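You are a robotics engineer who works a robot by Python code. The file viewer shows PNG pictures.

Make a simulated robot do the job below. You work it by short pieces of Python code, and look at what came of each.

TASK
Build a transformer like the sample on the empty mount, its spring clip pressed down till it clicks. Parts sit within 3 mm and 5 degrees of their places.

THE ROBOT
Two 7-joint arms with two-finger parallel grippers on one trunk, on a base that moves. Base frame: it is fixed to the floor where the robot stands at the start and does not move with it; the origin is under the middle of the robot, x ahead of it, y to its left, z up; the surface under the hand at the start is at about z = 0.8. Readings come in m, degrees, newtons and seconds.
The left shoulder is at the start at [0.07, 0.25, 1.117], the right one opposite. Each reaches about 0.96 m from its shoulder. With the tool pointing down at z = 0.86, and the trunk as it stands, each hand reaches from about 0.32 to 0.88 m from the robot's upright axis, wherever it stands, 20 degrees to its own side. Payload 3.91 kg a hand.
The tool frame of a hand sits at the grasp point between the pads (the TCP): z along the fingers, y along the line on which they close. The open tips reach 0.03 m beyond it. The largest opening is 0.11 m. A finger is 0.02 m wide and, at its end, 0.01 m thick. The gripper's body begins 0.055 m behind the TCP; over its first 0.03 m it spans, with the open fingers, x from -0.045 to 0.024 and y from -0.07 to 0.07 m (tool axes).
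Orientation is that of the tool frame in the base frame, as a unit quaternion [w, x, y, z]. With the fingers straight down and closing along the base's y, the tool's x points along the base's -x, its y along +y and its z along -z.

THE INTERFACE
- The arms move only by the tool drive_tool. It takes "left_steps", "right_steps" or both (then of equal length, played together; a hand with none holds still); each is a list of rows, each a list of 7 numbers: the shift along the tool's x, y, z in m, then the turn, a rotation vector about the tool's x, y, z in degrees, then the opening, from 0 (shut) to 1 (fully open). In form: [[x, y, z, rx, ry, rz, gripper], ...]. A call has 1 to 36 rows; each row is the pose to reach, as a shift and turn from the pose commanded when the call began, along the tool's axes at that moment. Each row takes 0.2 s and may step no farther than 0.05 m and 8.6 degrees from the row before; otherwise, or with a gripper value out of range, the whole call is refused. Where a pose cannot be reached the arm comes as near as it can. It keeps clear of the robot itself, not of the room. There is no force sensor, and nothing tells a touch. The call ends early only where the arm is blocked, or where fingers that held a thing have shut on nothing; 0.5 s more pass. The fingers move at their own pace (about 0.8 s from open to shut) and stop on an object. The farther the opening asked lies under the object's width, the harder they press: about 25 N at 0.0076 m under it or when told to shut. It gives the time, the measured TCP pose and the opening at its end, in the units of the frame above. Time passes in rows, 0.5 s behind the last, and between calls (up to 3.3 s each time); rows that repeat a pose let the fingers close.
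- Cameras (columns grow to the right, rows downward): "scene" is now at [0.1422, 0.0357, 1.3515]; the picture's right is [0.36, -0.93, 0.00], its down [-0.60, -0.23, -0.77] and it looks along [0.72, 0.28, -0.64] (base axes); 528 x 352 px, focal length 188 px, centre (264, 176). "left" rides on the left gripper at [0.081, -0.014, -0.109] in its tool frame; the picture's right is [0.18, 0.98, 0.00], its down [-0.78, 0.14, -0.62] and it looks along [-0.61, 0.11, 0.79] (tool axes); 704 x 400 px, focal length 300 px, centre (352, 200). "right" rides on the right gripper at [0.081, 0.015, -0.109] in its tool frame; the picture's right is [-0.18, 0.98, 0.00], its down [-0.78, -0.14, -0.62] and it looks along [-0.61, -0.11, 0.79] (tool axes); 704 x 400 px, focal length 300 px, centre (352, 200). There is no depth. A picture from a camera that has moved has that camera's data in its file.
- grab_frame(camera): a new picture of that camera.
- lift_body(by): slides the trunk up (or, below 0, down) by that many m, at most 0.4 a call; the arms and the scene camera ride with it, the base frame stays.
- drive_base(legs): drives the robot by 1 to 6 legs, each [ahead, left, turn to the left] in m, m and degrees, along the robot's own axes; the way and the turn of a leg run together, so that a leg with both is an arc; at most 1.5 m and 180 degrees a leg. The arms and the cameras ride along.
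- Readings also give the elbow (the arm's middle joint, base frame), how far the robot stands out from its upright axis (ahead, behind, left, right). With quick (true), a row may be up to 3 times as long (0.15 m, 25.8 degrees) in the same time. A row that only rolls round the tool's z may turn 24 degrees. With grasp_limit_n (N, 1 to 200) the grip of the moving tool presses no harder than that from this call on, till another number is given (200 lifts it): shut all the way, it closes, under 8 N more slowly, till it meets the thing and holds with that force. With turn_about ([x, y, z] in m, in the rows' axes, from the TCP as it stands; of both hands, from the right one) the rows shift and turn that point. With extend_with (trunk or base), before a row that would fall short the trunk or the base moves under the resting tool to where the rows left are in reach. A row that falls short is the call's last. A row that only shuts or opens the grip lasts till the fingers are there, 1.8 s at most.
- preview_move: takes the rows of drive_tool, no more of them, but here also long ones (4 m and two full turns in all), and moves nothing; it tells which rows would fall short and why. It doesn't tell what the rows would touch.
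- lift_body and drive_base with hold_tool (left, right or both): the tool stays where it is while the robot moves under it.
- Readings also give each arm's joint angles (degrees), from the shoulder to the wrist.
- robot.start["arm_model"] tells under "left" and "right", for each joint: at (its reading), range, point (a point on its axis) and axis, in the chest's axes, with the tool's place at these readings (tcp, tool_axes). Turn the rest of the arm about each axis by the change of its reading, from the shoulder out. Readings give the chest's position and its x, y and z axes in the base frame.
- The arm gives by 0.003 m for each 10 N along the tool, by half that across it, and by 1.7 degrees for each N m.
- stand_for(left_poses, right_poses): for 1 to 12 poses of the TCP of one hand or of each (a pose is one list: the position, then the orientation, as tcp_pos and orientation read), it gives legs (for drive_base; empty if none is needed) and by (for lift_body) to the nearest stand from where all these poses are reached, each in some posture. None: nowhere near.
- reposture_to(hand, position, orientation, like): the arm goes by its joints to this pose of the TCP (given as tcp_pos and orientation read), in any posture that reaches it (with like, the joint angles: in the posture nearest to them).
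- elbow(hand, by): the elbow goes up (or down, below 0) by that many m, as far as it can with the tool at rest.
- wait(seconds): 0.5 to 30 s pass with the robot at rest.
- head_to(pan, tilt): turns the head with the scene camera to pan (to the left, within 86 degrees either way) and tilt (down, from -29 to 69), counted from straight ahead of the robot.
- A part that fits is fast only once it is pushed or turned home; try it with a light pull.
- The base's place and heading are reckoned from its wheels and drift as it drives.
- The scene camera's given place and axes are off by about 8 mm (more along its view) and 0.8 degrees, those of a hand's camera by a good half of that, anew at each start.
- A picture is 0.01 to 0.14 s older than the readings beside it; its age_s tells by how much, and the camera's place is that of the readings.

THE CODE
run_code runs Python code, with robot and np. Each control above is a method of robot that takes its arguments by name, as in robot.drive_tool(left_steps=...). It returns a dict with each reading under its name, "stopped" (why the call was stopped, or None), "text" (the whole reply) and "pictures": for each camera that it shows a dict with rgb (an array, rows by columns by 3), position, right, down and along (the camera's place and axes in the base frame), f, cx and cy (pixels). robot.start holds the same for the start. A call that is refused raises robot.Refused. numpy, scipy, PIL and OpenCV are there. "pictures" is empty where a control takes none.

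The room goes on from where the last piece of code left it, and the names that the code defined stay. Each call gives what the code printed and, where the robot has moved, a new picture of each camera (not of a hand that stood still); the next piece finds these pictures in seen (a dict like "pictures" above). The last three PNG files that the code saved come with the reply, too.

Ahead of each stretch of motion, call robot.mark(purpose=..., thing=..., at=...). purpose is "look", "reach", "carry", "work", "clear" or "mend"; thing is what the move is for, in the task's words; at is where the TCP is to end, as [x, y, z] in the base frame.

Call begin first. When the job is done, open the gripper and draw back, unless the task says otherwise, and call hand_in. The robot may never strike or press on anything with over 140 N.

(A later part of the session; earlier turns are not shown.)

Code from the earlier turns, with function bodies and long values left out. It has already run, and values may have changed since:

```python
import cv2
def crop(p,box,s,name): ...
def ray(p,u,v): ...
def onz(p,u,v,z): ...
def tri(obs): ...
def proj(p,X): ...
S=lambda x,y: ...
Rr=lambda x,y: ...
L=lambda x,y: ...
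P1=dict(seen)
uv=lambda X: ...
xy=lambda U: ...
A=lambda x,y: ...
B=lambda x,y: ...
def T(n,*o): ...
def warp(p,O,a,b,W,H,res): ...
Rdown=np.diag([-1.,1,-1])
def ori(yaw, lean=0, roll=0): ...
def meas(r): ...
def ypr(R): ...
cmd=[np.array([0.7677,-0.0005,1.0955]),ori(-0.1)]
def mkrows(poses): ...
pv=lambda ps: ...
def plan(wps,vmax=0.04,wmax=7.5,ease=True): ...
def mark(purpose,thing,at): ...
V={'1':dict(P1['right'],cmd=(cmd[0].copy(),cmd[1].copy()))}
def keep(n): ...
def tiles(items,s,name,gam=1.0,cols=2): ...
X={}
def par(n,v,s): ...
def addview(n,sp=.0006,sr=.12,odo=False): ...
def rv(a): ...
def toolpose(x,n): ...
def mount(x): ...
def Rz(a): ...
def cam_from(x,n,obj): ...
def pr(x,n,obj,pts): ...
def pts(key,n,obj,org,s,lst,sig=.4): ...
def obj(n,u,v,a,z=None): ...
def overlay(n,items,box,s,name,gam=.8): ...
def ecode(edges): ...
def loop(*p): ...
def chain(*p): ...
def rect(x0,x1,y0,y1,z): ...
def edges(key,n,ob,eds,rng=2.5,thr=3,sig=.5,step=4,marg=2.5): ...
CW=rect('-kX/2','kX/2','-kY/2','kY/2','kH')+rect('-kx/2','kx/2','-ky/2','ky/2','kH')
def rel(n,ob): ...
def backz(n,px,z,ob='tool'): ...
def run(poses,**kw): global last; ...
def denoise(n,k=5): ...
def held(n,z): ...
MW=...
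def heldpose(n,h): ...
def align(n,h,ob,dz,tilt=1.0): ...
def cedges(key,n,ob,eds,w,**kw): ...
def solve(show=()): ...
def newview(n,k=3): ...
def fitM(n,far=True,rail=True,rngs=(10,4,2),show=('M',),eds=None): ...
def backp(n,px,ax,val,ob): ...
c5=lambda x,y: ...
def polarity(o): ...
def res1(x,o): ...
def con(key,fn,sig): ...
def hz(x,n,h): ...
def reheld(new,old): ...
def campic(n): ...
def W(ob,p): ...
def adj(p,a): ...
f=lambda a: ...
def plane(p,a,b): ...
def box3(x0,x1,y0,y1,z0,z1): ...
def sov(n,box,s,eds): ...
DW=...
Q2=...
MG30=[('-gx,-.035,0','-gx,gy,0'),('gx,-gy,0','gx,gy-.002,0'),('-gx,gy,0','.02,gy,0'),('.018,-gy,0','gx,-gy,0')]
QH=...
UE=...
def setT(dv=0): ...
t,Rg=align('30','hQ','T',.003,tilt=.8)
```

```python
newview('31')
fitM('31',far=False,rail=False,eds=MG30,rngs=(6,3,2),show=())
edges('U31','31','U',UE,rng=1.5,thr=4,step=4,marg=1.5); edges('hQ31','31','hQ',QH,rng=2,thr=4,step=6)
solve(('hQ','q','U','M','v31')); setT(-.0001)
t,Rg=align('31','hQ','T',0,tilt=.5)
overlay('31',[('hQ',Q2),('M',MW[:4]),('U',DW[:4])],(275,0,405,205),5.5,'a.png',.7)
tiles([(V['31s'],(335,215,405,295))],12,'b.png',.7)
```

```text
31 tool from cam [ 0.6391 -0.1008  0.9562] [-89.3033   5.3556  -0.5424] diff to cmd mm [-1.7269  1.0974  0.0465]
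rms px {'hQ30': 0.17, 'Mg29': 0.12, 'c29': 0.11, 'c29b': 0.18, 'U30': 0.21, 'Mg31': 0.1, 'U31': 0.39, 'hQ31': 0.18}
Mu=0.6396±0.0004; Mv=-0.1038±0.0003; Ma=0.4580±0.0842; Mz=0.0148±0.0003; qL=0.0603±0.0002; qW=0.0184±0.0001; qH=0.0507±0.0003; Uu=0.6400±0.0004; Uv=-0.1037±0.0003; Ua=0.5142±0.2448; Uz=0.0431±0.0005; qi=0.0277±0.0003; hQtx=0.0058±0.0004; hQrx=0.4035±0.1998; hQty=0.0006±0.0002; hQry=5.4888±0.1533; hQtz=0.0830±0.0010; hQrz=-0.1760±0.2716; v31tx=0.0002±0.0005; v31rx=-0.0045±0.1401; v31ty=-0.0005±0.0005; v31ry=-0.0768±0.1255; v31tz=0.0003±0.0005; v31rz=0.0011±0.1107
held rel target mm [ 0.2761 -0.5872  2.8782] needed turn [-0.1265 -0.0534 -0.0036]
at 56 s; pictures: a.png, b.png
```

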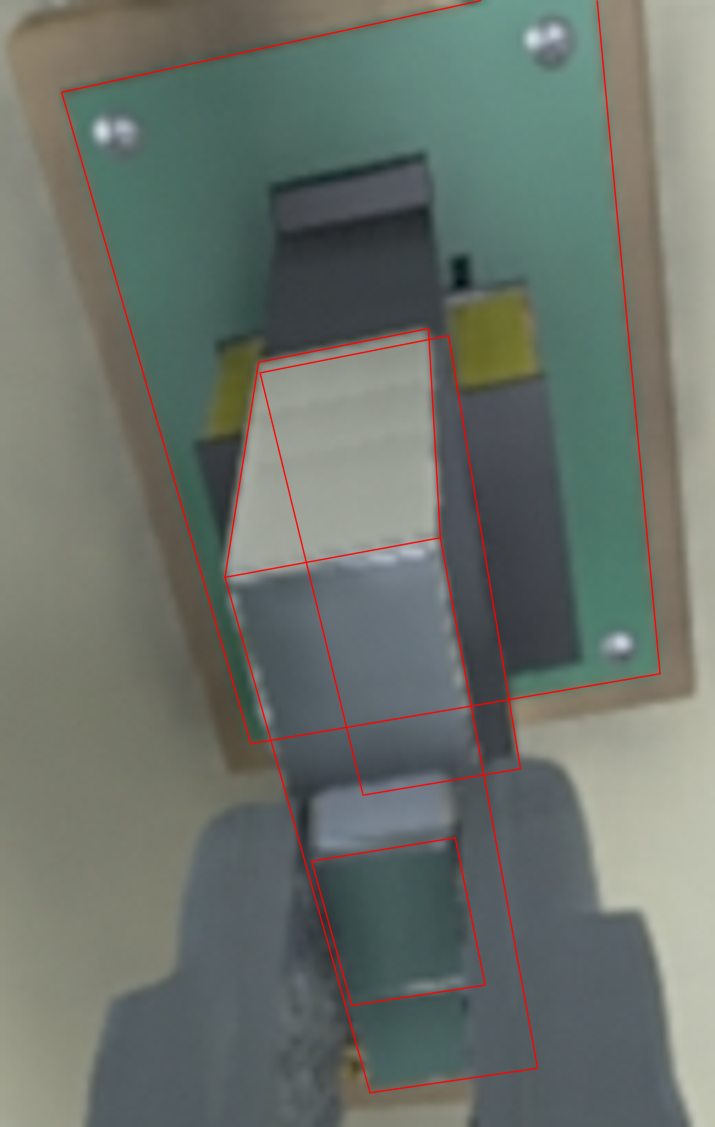

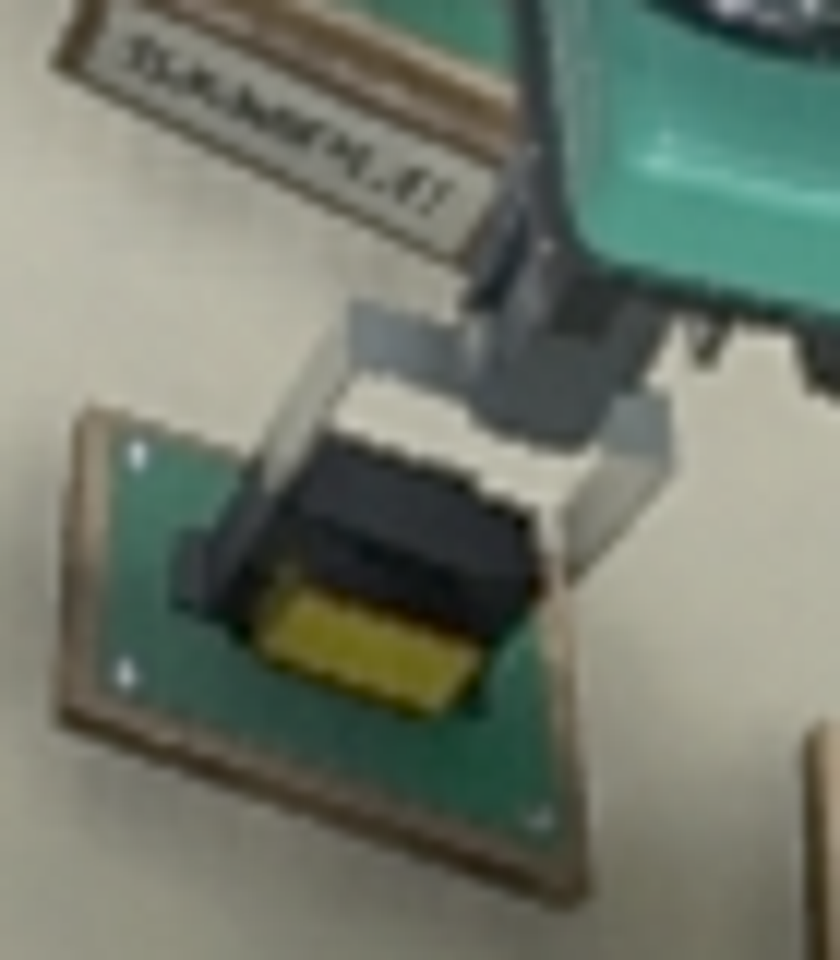

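```python
tQ=t+[-.0001,0,0]; RQ2=Rg
mark('carry','spring clip',tQ+[0,0,-.042])
r=run([(tQ+[0,0,dz],RQ2,0) for dz in (.0015,-.0005,-.003,-.0055)])
```

```text
rows 4 stopped None t 56.8
cmd [ 0.6413 -0.1015  0.9478] [-89.443    5.7018  -0.4157] 
meas [ 0.6401 -0.1013  0.9468] [-89.3627   5.4716  -0.575 ] w 0.0129 [94.5, 38.2, -91.7, 121.4, -86.8, 94.5, -7.5] elbow [ 0.5758 -0.4456  1.1433] chest z 1.118
at 57 s; pictures: scene, right
```

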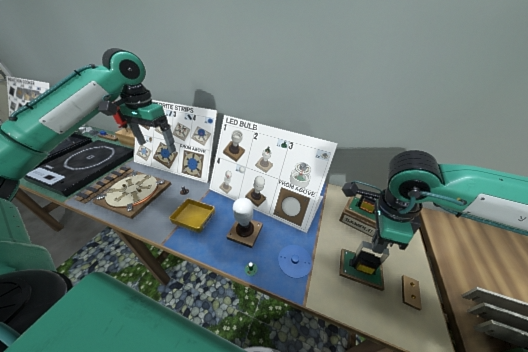

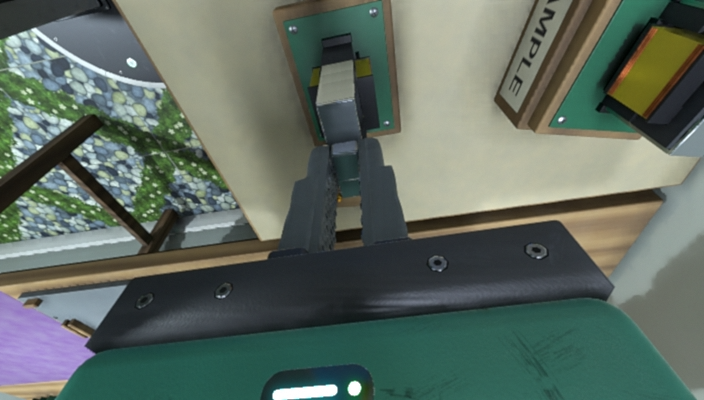

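```python
def checkQ(n,name='a.png'):
    newview(n)
    fitM(n,far=False,rail=False,eds=MG30[:3],rngs=(6,3,2),show=())
    setT(-.0001); out=align(n,'hQ','T',0,tilt=.5)
    print('tool-cmd mm',(toolpose(X,n)[0]-cmd[0])*1000,'clip top above board mm',(heldpose(n,'hQ')[0][2]+X['qH']-X['zt']-X['Mz'])*1000)
    overlay(n,[('hQ',Q2),('M',MW[:4]),('U',DW[:4])],(270,0,420,210),5,name,.7)
    return out
print((toolpose(X,'31')[0]-V['31']['cmd'][0])*1000)
t,Rg=checkQ('32')
tiles([(V['32s'],(335,215,405,295))],10,'b.png',.7)
```

```text
[-1.3408 -0.1999 -0.1205]
32 tool from cam [ 0.6416 -0.0992  0.9476] [-89.4422   5.3905  -0.5196] diff to cmd mm [ 0.3461  2.3788 -0.1196]
held rel target mm [-0.7699  0.9712 -4.9264] needed turn [-0.0643 -0.1005  0.0999]
tool-cmd mm [-0.155   0.6426  0.4115] clip top above board mm 101.03834640167544
at 57 s; pictures: a.png, b.png
```

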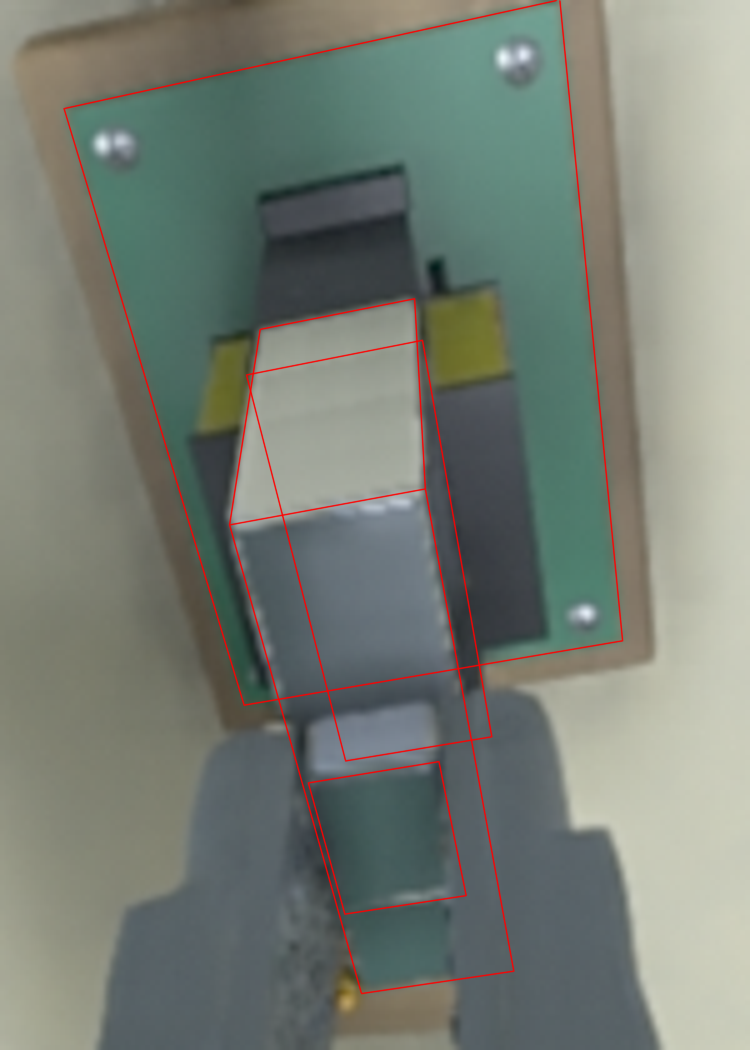

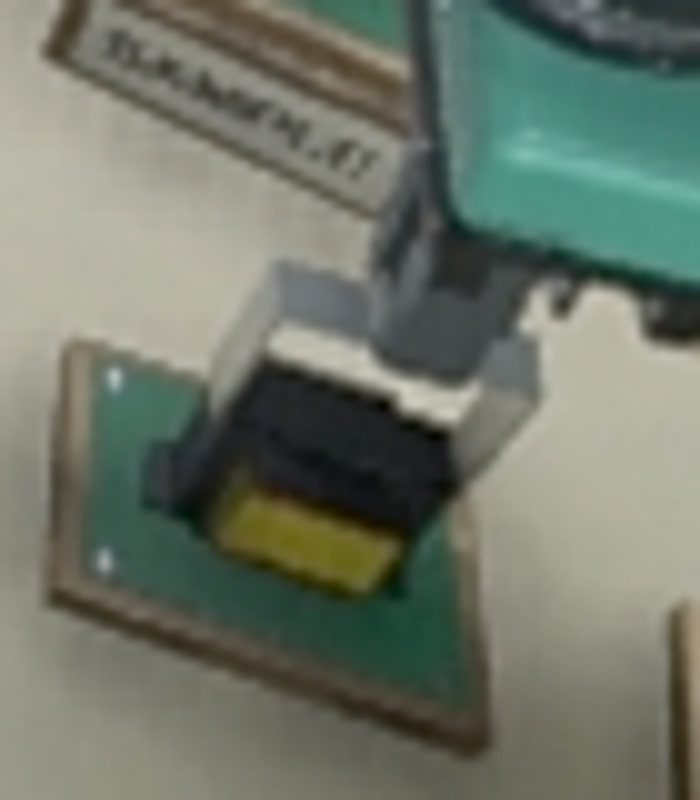

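```python
c0=cmd[0].copy(); tQ=t.copy(); tQ[:2]=c0[:2]+(t[:2]-c0[:2])*[.6,.75]; RQ2=Rg
mark('carry','spring clip',tQ+[0,0,-.038])
r=run([(tQ+[0,0,dz],RQ2,0) for dz in (-.009,-.015,-.021,-.025,-.028,-.031,-.035,-.038)])
```

```text
rows 8 stopped None t 59.2
cmd [ 0.6406 -0.1021  0.9147] [-89.3482   5.7344  -0.3656] 
meas [ 0.6405 -0.1019  0.9143] [-89.39     5.5432  -0.0048] w 0.0129 [91.9, 38.2, -94.6, 121.9, -91.4, 91.8, -7.0] elbow [ 0.5761 -0.4477  1.1312] chest z 1.1199
at 59 s; pictures: scene, right
```

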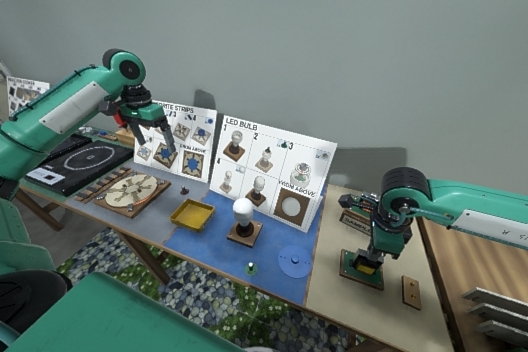

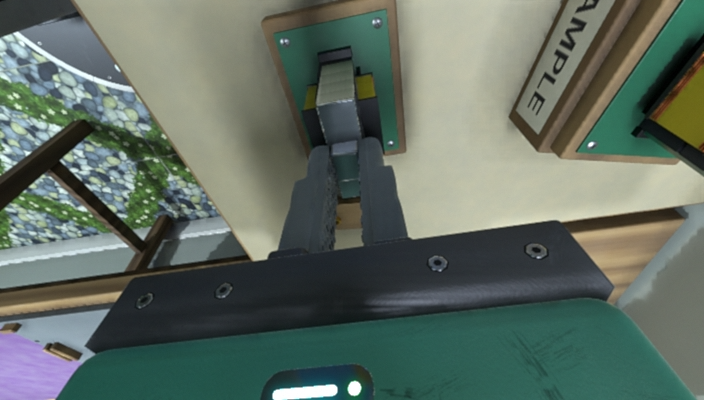

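```python
t,Rg=checkQ('33')
tiles([(V['33s'],(335,215,405,295))],10,'b.png',.7)
```

```text
33 tool from cam [ 0.6396 -0.102   0.914 ] [-89.3872   5.6218   0.0095] diff to cmd mm [-1.084   0.0465 -0.7323]
held rel target mm [  0.5804   1.0351 -39.0288] needed turn [0.1174 0.4402 0.0053]
tool-cmd mm [-0.2837  0.0949 -0.6032] clip top above board mm 66.94448370830033
at 59 s; pictures: a.png, b.png
```

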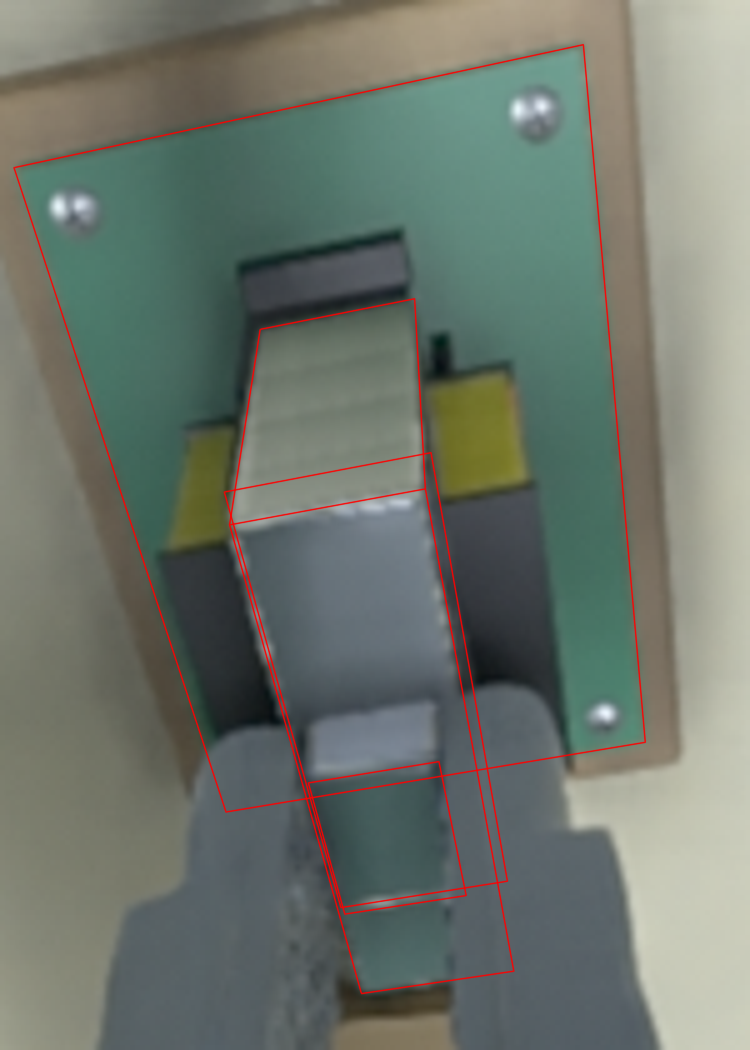

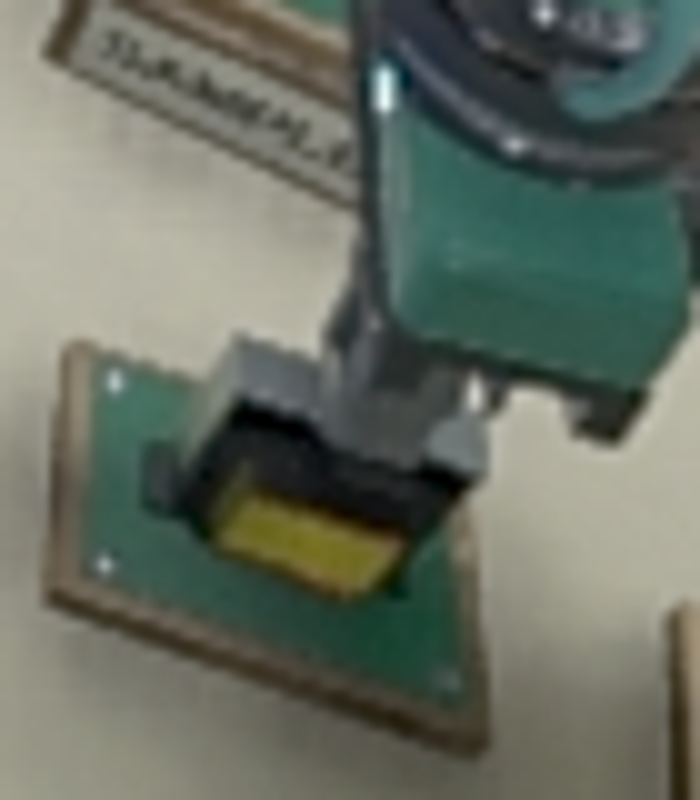

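```python
c0=cmd[0].copy(); tQ=t.copy(); tQ[1]=c0[1]+(t[1]-c0[1])*.5; tQ[0]-=.0002; RQ2=Rg
tQ[2]=c0[2]-.0094
mark('work','spring clip',tQ)
r=run([(tQ+[0,0,dz],RQ2,0) for dz in (.007,.004,.0015,-.001,-.0035,-.006)])
```

```text
rows 6 stopped None t 60.6
cmd [ 0.6397 -0.1018  0.8993] [-89.321    5.6732  -0.5861] 
meas [ 0.6395 -0.1028  0.905 ] [-89.4219   5.5761  -0.5158] w 0.0129 [90.9, 38.0, -95.2, 121.4, -92.3, 91.3, -7.2] elbow [ 0.5754 -0.4449  1.124 ] chest z 1.12
at 61 s; pictures: scene, right
```

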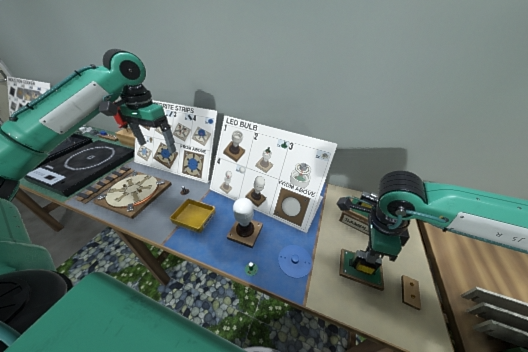

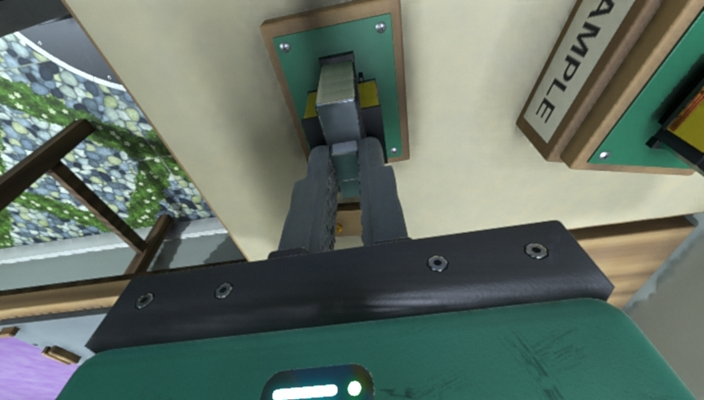

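```python
t,Rg=checkQ('34')
tiles([(V['34'],(295,45,400,205)),(V['33'],(295,45,400,205))],6.3,'b.png',.7)
```

```text
34 tool from cam [ 0.6403 -0.1014  0.9037] [-89.4417   5.638   -0.3437] diff to cmd mm [0.5978 0.4183 4.3895]
held rel target mm [  0.2221  -0.0896 -48.4184] needed turn [ 0.0999  0.0664 -0.003 ]
tool-cmd mm [0.0507 0.1436 5.4256] clip top above board mm 57.58650202709926
at 61 s; pictures: a.png, b.png
```

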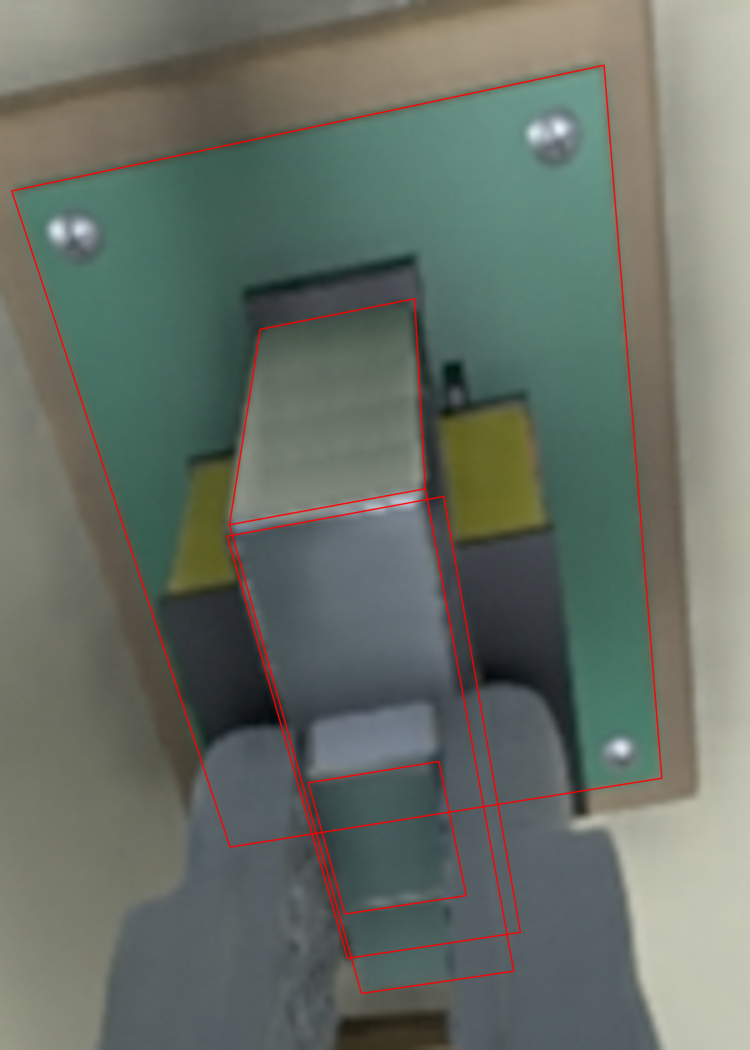

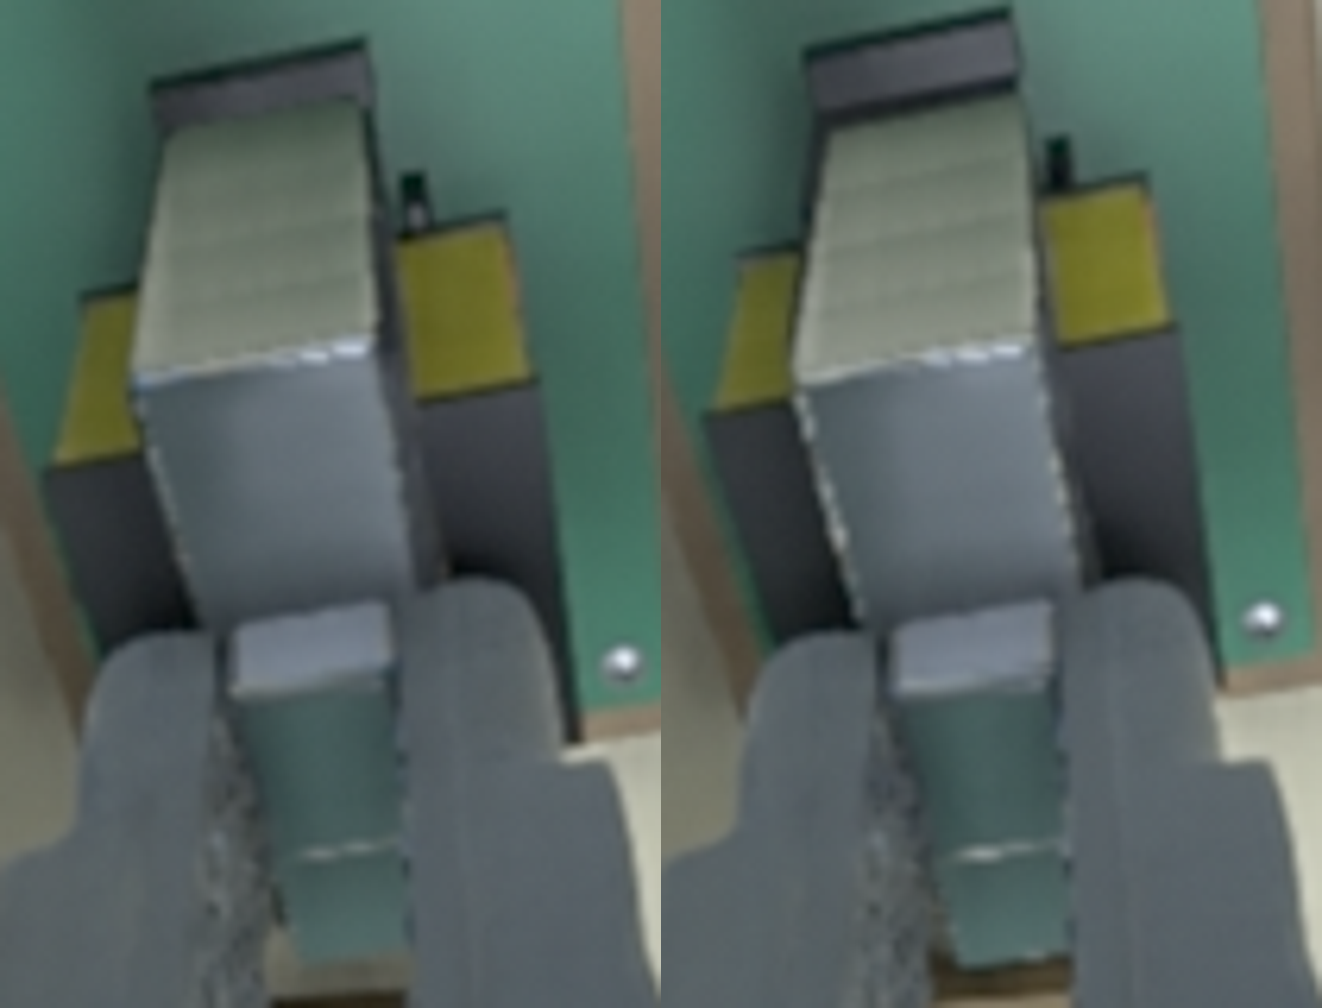

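```python
c0=cmd[0].copy(); zN=c0[2]+.0057
mark('work','spring clip',[c0[0],c0[1],zN])
at=lambda dz,g=0:(np.array([c0[0],c0[1],zN+dz]),RQ2,g)
r=run([at(-.0075),at(-.0095)])
if not r['stopped']:
    r=run([at(-.005),at(-.001),at(.001),at(.0024)])
```

```text
rows 2 stopped None t 61.2
cmd [ 0.6397 -0.1018  0.8955] [-89.321    5.6732  -0.5861] 
meas [ 0.6386 -0.1009  0.9034] [-89.4346   5.8177  -0.2448] w 0.0129 [90.8, 38.0, -95.2, 121.5, -92.5, 91.4, -7.2] elbow [ 0.5761 -0.4458  1.1261] chest z 1.1199
rows 4 stopped None t 62.2
cmd [ 0.6397 -0.1018  0.9074] [-89.321    5.6732  -0.5861] 
meas [ 0.6387 -0.101   0.9033] [-89.2777   5.8152  -0.2527] w 0.0128 [90.9, 38.1, -95.1, 121.8, -92.4, 91.4, -7.0] elbow [ 0.5763 -0.4469  1.1232] chest z 1.1199
at 62 s; pictures: scene
```

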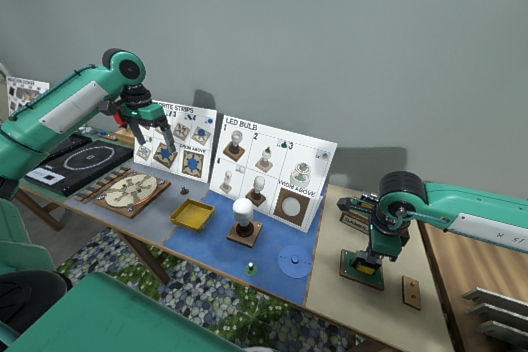

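```python
t,Rg=checkQ('35')
tiles([(V['35'],(295,45,400,205)),(V['34'],(295,45,400,205))],6.3,'b.png',.7)
```

```text
35 tool from cam [ 0.639  -0.1005  0.9042] [-89.1971   5.6699  -0.3288] diff to cmd mm [-0.6698  1.3872 -3.1706]
held rel target mm [  0.1943  -0.0219 -49.0976] needed turn [ 0.1841  0.1218 -0.1651]
tool-cmd mm [-0.0176  0.3316 -3.3416] clip top above board mm 56.93246636064305
at 62 s; pictures: a.png, b.png
```

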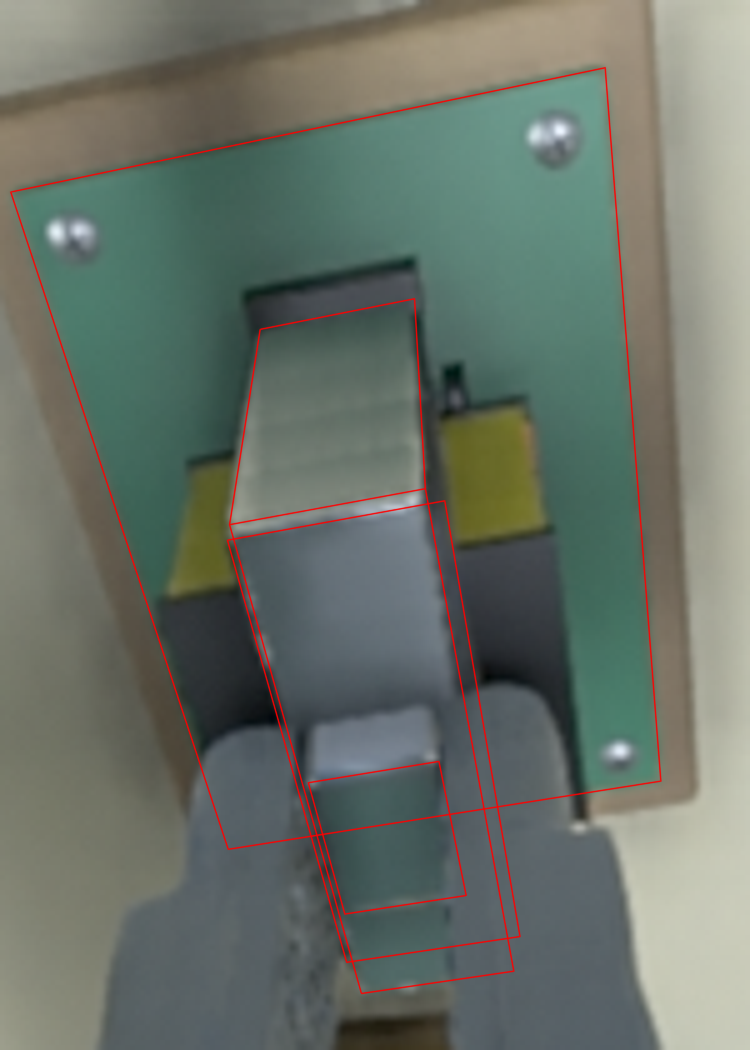

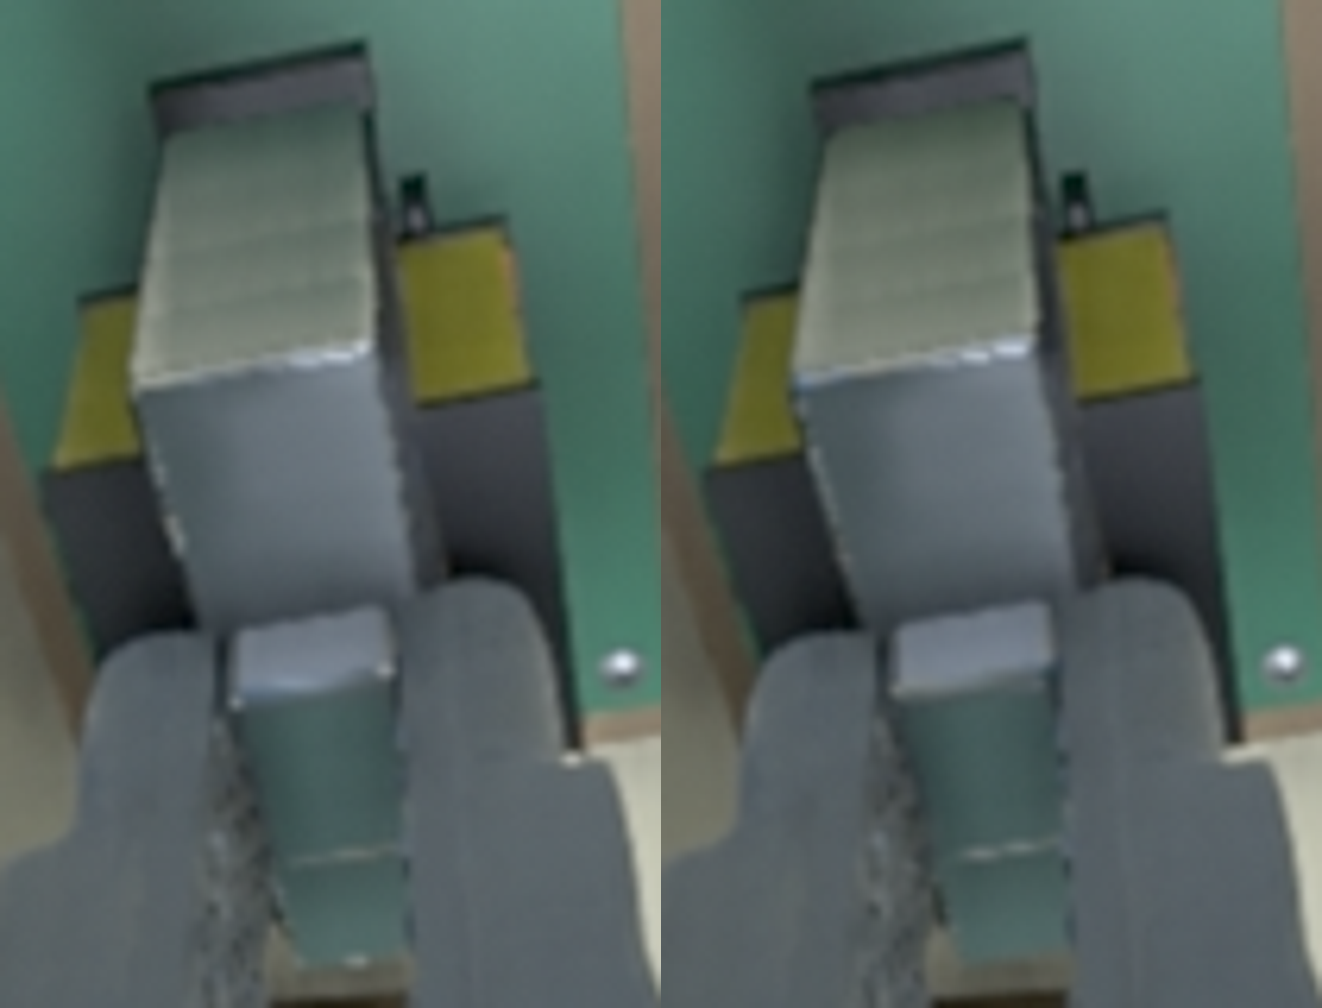

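```python
w=robot.wait(seconds=1.0); zw=meas(w)[0][2]; print('after wait',meas(w)[0],w['right_gripper_width'])
g=robot.grab_frame(camera='right')['pictures']['right']
f32=lambda a:np.float32(a[0:170,260:420].mean(2))
print('picture shift px',cv2.phaseCorrelate(f32(g['rgb']),f32(V['35']['rgb'])))
if zw<.9056:
    mark('clear','spring clip',cmd[0])
    r=run([(cmd[0].copy(),RQ2,.3)])
```

```text
after wait [ 0.6387 -0.101   0.9033] 0.0128
picture shift px ((-0.059091060530406025, 0.02307013498203503), 0.9740050344996982)
rows 1 stopped None t 64.0
cmd [ 0.6397 -0.1018  0.9074] [-89.321    5.6732  -0.5861] 
meas [ 0.6406 -0.1016  0.9059] [-89.3616   5.9824  -0.5472] w 0.033 [91.1, 38.2, -94.9, 121.8, -92.1, 91.6, -7.1] elbow [ 0.5752 -0.4499  1.123 ] chest z 1.1202
at 64 s; pictures: scene, right
```

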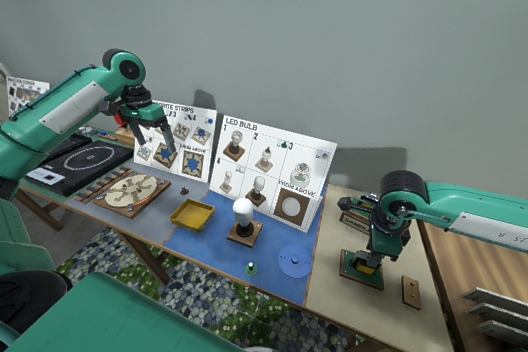

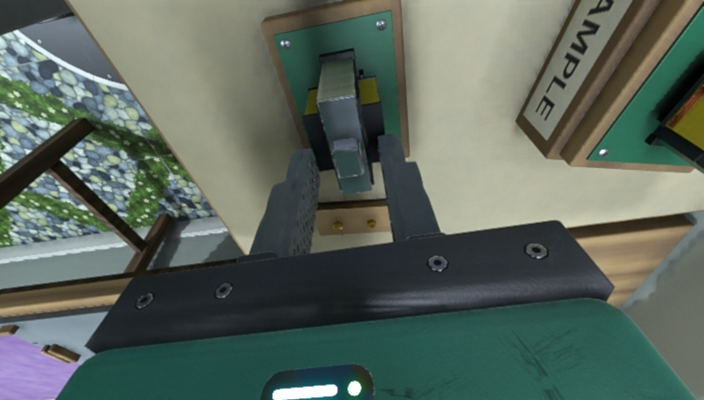

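```python
newview('36',2)
t=np.array([0.62,-0.075,1.0])
mark('clear','transformer',t)
r=run(plan([(cmd[0]+[0,0,.035],RQ2,.5),(t,RQ2,1.0)],vmax=.028))
```

```text
36 tool from cam [ 0.6395 -0.102   0.9058] [-89.162    5.6748  -0.3358] diff to cmd mm [-0.2141 -0.131  -1.5432]
rows 5 stopped None t 65.3
cmd [ 0.62  -0.075  1.   ] [-89.321    5.6732  -0.5861] 
meas [ 0.6177 -0.0756  0.9986] [-89.2701   5.5167  -0.4233] w 0.1097 [99.5, 34.5, -88.4, 122.6, -79.6, 97.1, -2.5] elbow [ 0.5866 -0.4282  1.175 ] chest z 1.1192
at 65 s; pictures: scene, right
```

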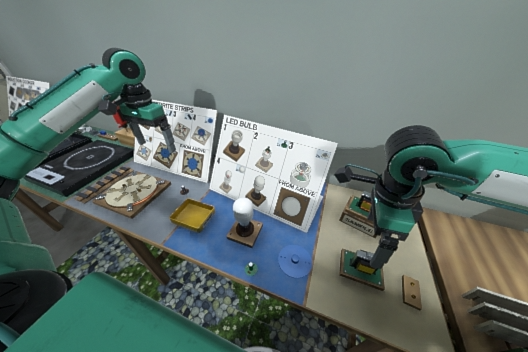

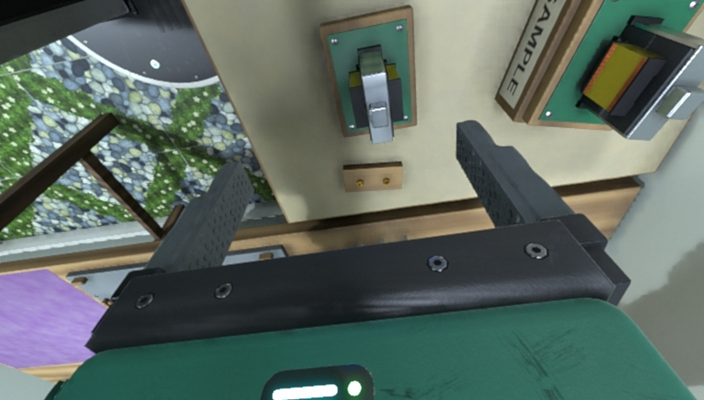

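```python
newview('37')
fitM('36',far=False,rail=False,eds=MG30[:3],rngs=(6,3,2),show=())
fitM('37',far=False,rail=False,eds=[('-gx,-gy,0','-gx,gy,0'),('-gx,gy,0','gx,gy,0'),('gx,gy,0','gx,-gy,0'),('-gx,-gy,0','-.015,-gy,0')],rngs=(6,3,2),show=())
print('hand z pulling / freed',toolpose(X,'35')[0][2],toolpose(X,'36')[0][2])
obj('Z',X['Mu'],X['Mv'],X['Ma']-90,X['Mz']+.0065); obj('Y',X['Bu'],X['Bv'],X['Ba'],X['Bz'])
ZE=QH[:3]+[('qL/2,-qW/2,qH','qL/2,qW/2,qH'),('-qL/2,-qW/2,qH','-.01,-qW/2,qH'),('-qL/2,qW/2,qH','qL/2,qW/2,qH')]
YE=[('-kX/2,-kY/2,kH','-kX/2,kY/2,kH'),('kX/2,-kY/2,kH','kX/2,kY/2,kH'),('.014,kY/2,kH','kX/2,kY/2,kH'),('-.014,kY/2,kH','-kX/2,kY/2,kH')]
for rng in (2,1.3):
    for n in ('36','37'): edges('Z'+n,n,'Z',ZE,rng=rng,step=6)
    edges('Y37','37','Y',YE,rng=rng,marg=1.5); edges('Y35','35','Y',[('-kX/2,0,kH','-kX/2,kY/2,kH'),('kX/2,0,kH','kX/2,kY/2,kH')]+YE[2:],rng=rng,marg=1.5); solve()
for o in 'AYUZ': print(o,(W(o,'0,0,0')-W('M','0,0,0'))*1000,(X[o+'a']-X['Ma']+45)%90-45)
print('clip top',(X['Zz']+X['qH']-X['Mz'])*1000)
X.update(SQu=X['Su'],SQv=X['Sv'],SQa=X['Sa']-90,SQz=X['Sz']+X['Zz']-X['Mz'])
overlay('37',[('Z',Q2),('SQ',Q2),('Y',CW[:4])],(280,0,704,170),3.2,'a.png',.8)
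tiles([(V['37s'],(315,175,435,315)),(P1['scene'],(315,175,435,315))],5.5,'b.png',.8)
```

```text
37 tool from cam [ 0.6173 -0.0763  0.9981] [-89.2578   5.3957  -0.393 ] diff to cmd mm [-2.7384 -1.3118 -1.9034]
hand z pulling / freed 0.9040031405352953 0.9062041579646863
A [0.16   0.3584 2.1639] -0.013354173554240845
Y [ 0.0762  0.852  11.4884] 0.3460914554506189
U [ 0.4182  0.1523 28.395 ] 0.06403405381468019
Z [-0.0544 -0.6058  5.6946] 0.0014145231380524592
clip top 56.38422619637044
at 65 s; pictures: a.png, b.png
```

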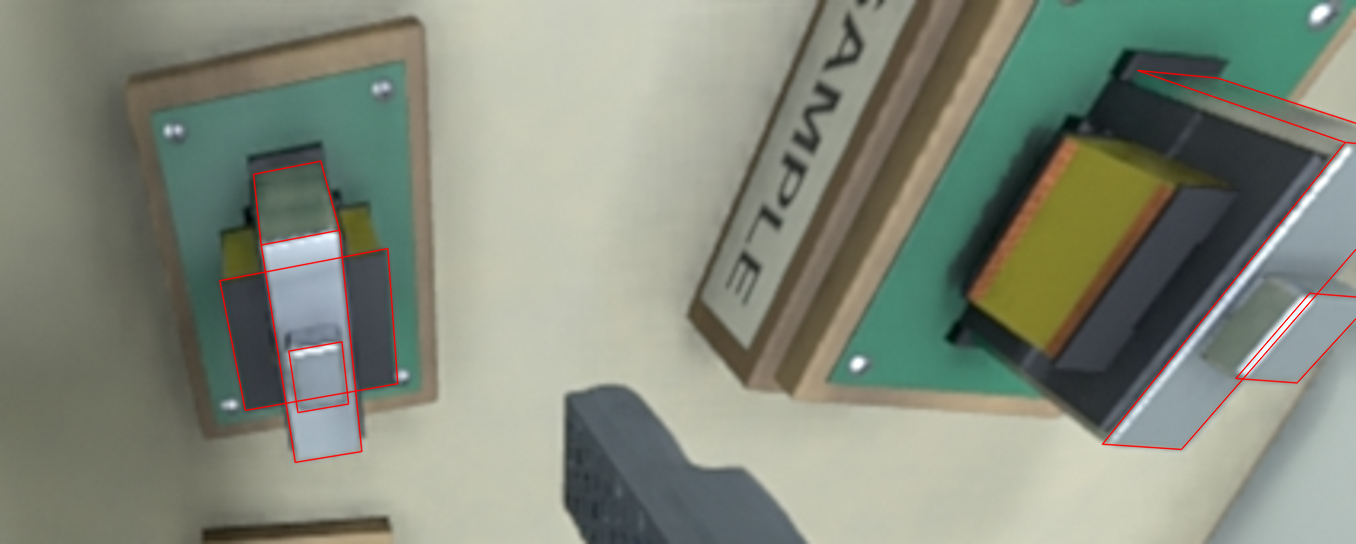

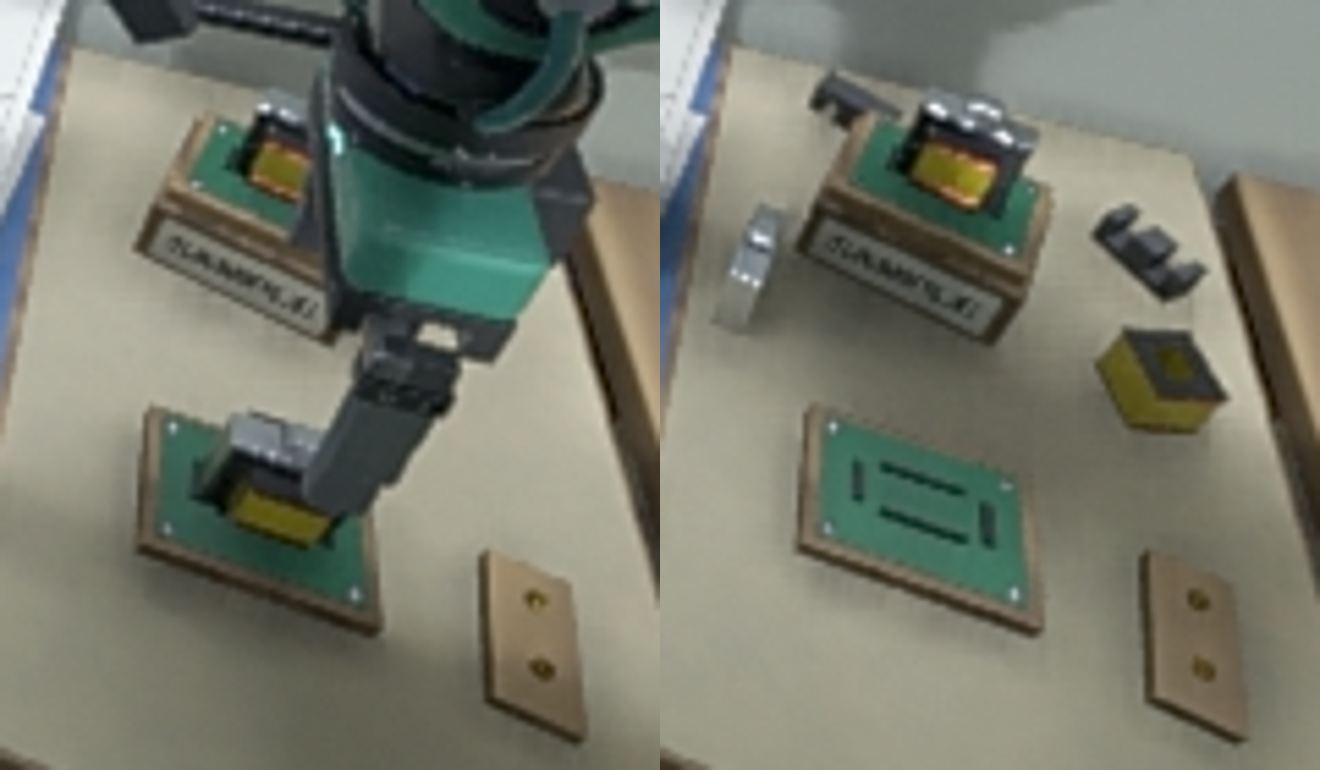

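Request:
hand_in()

```text
Handed in.
```

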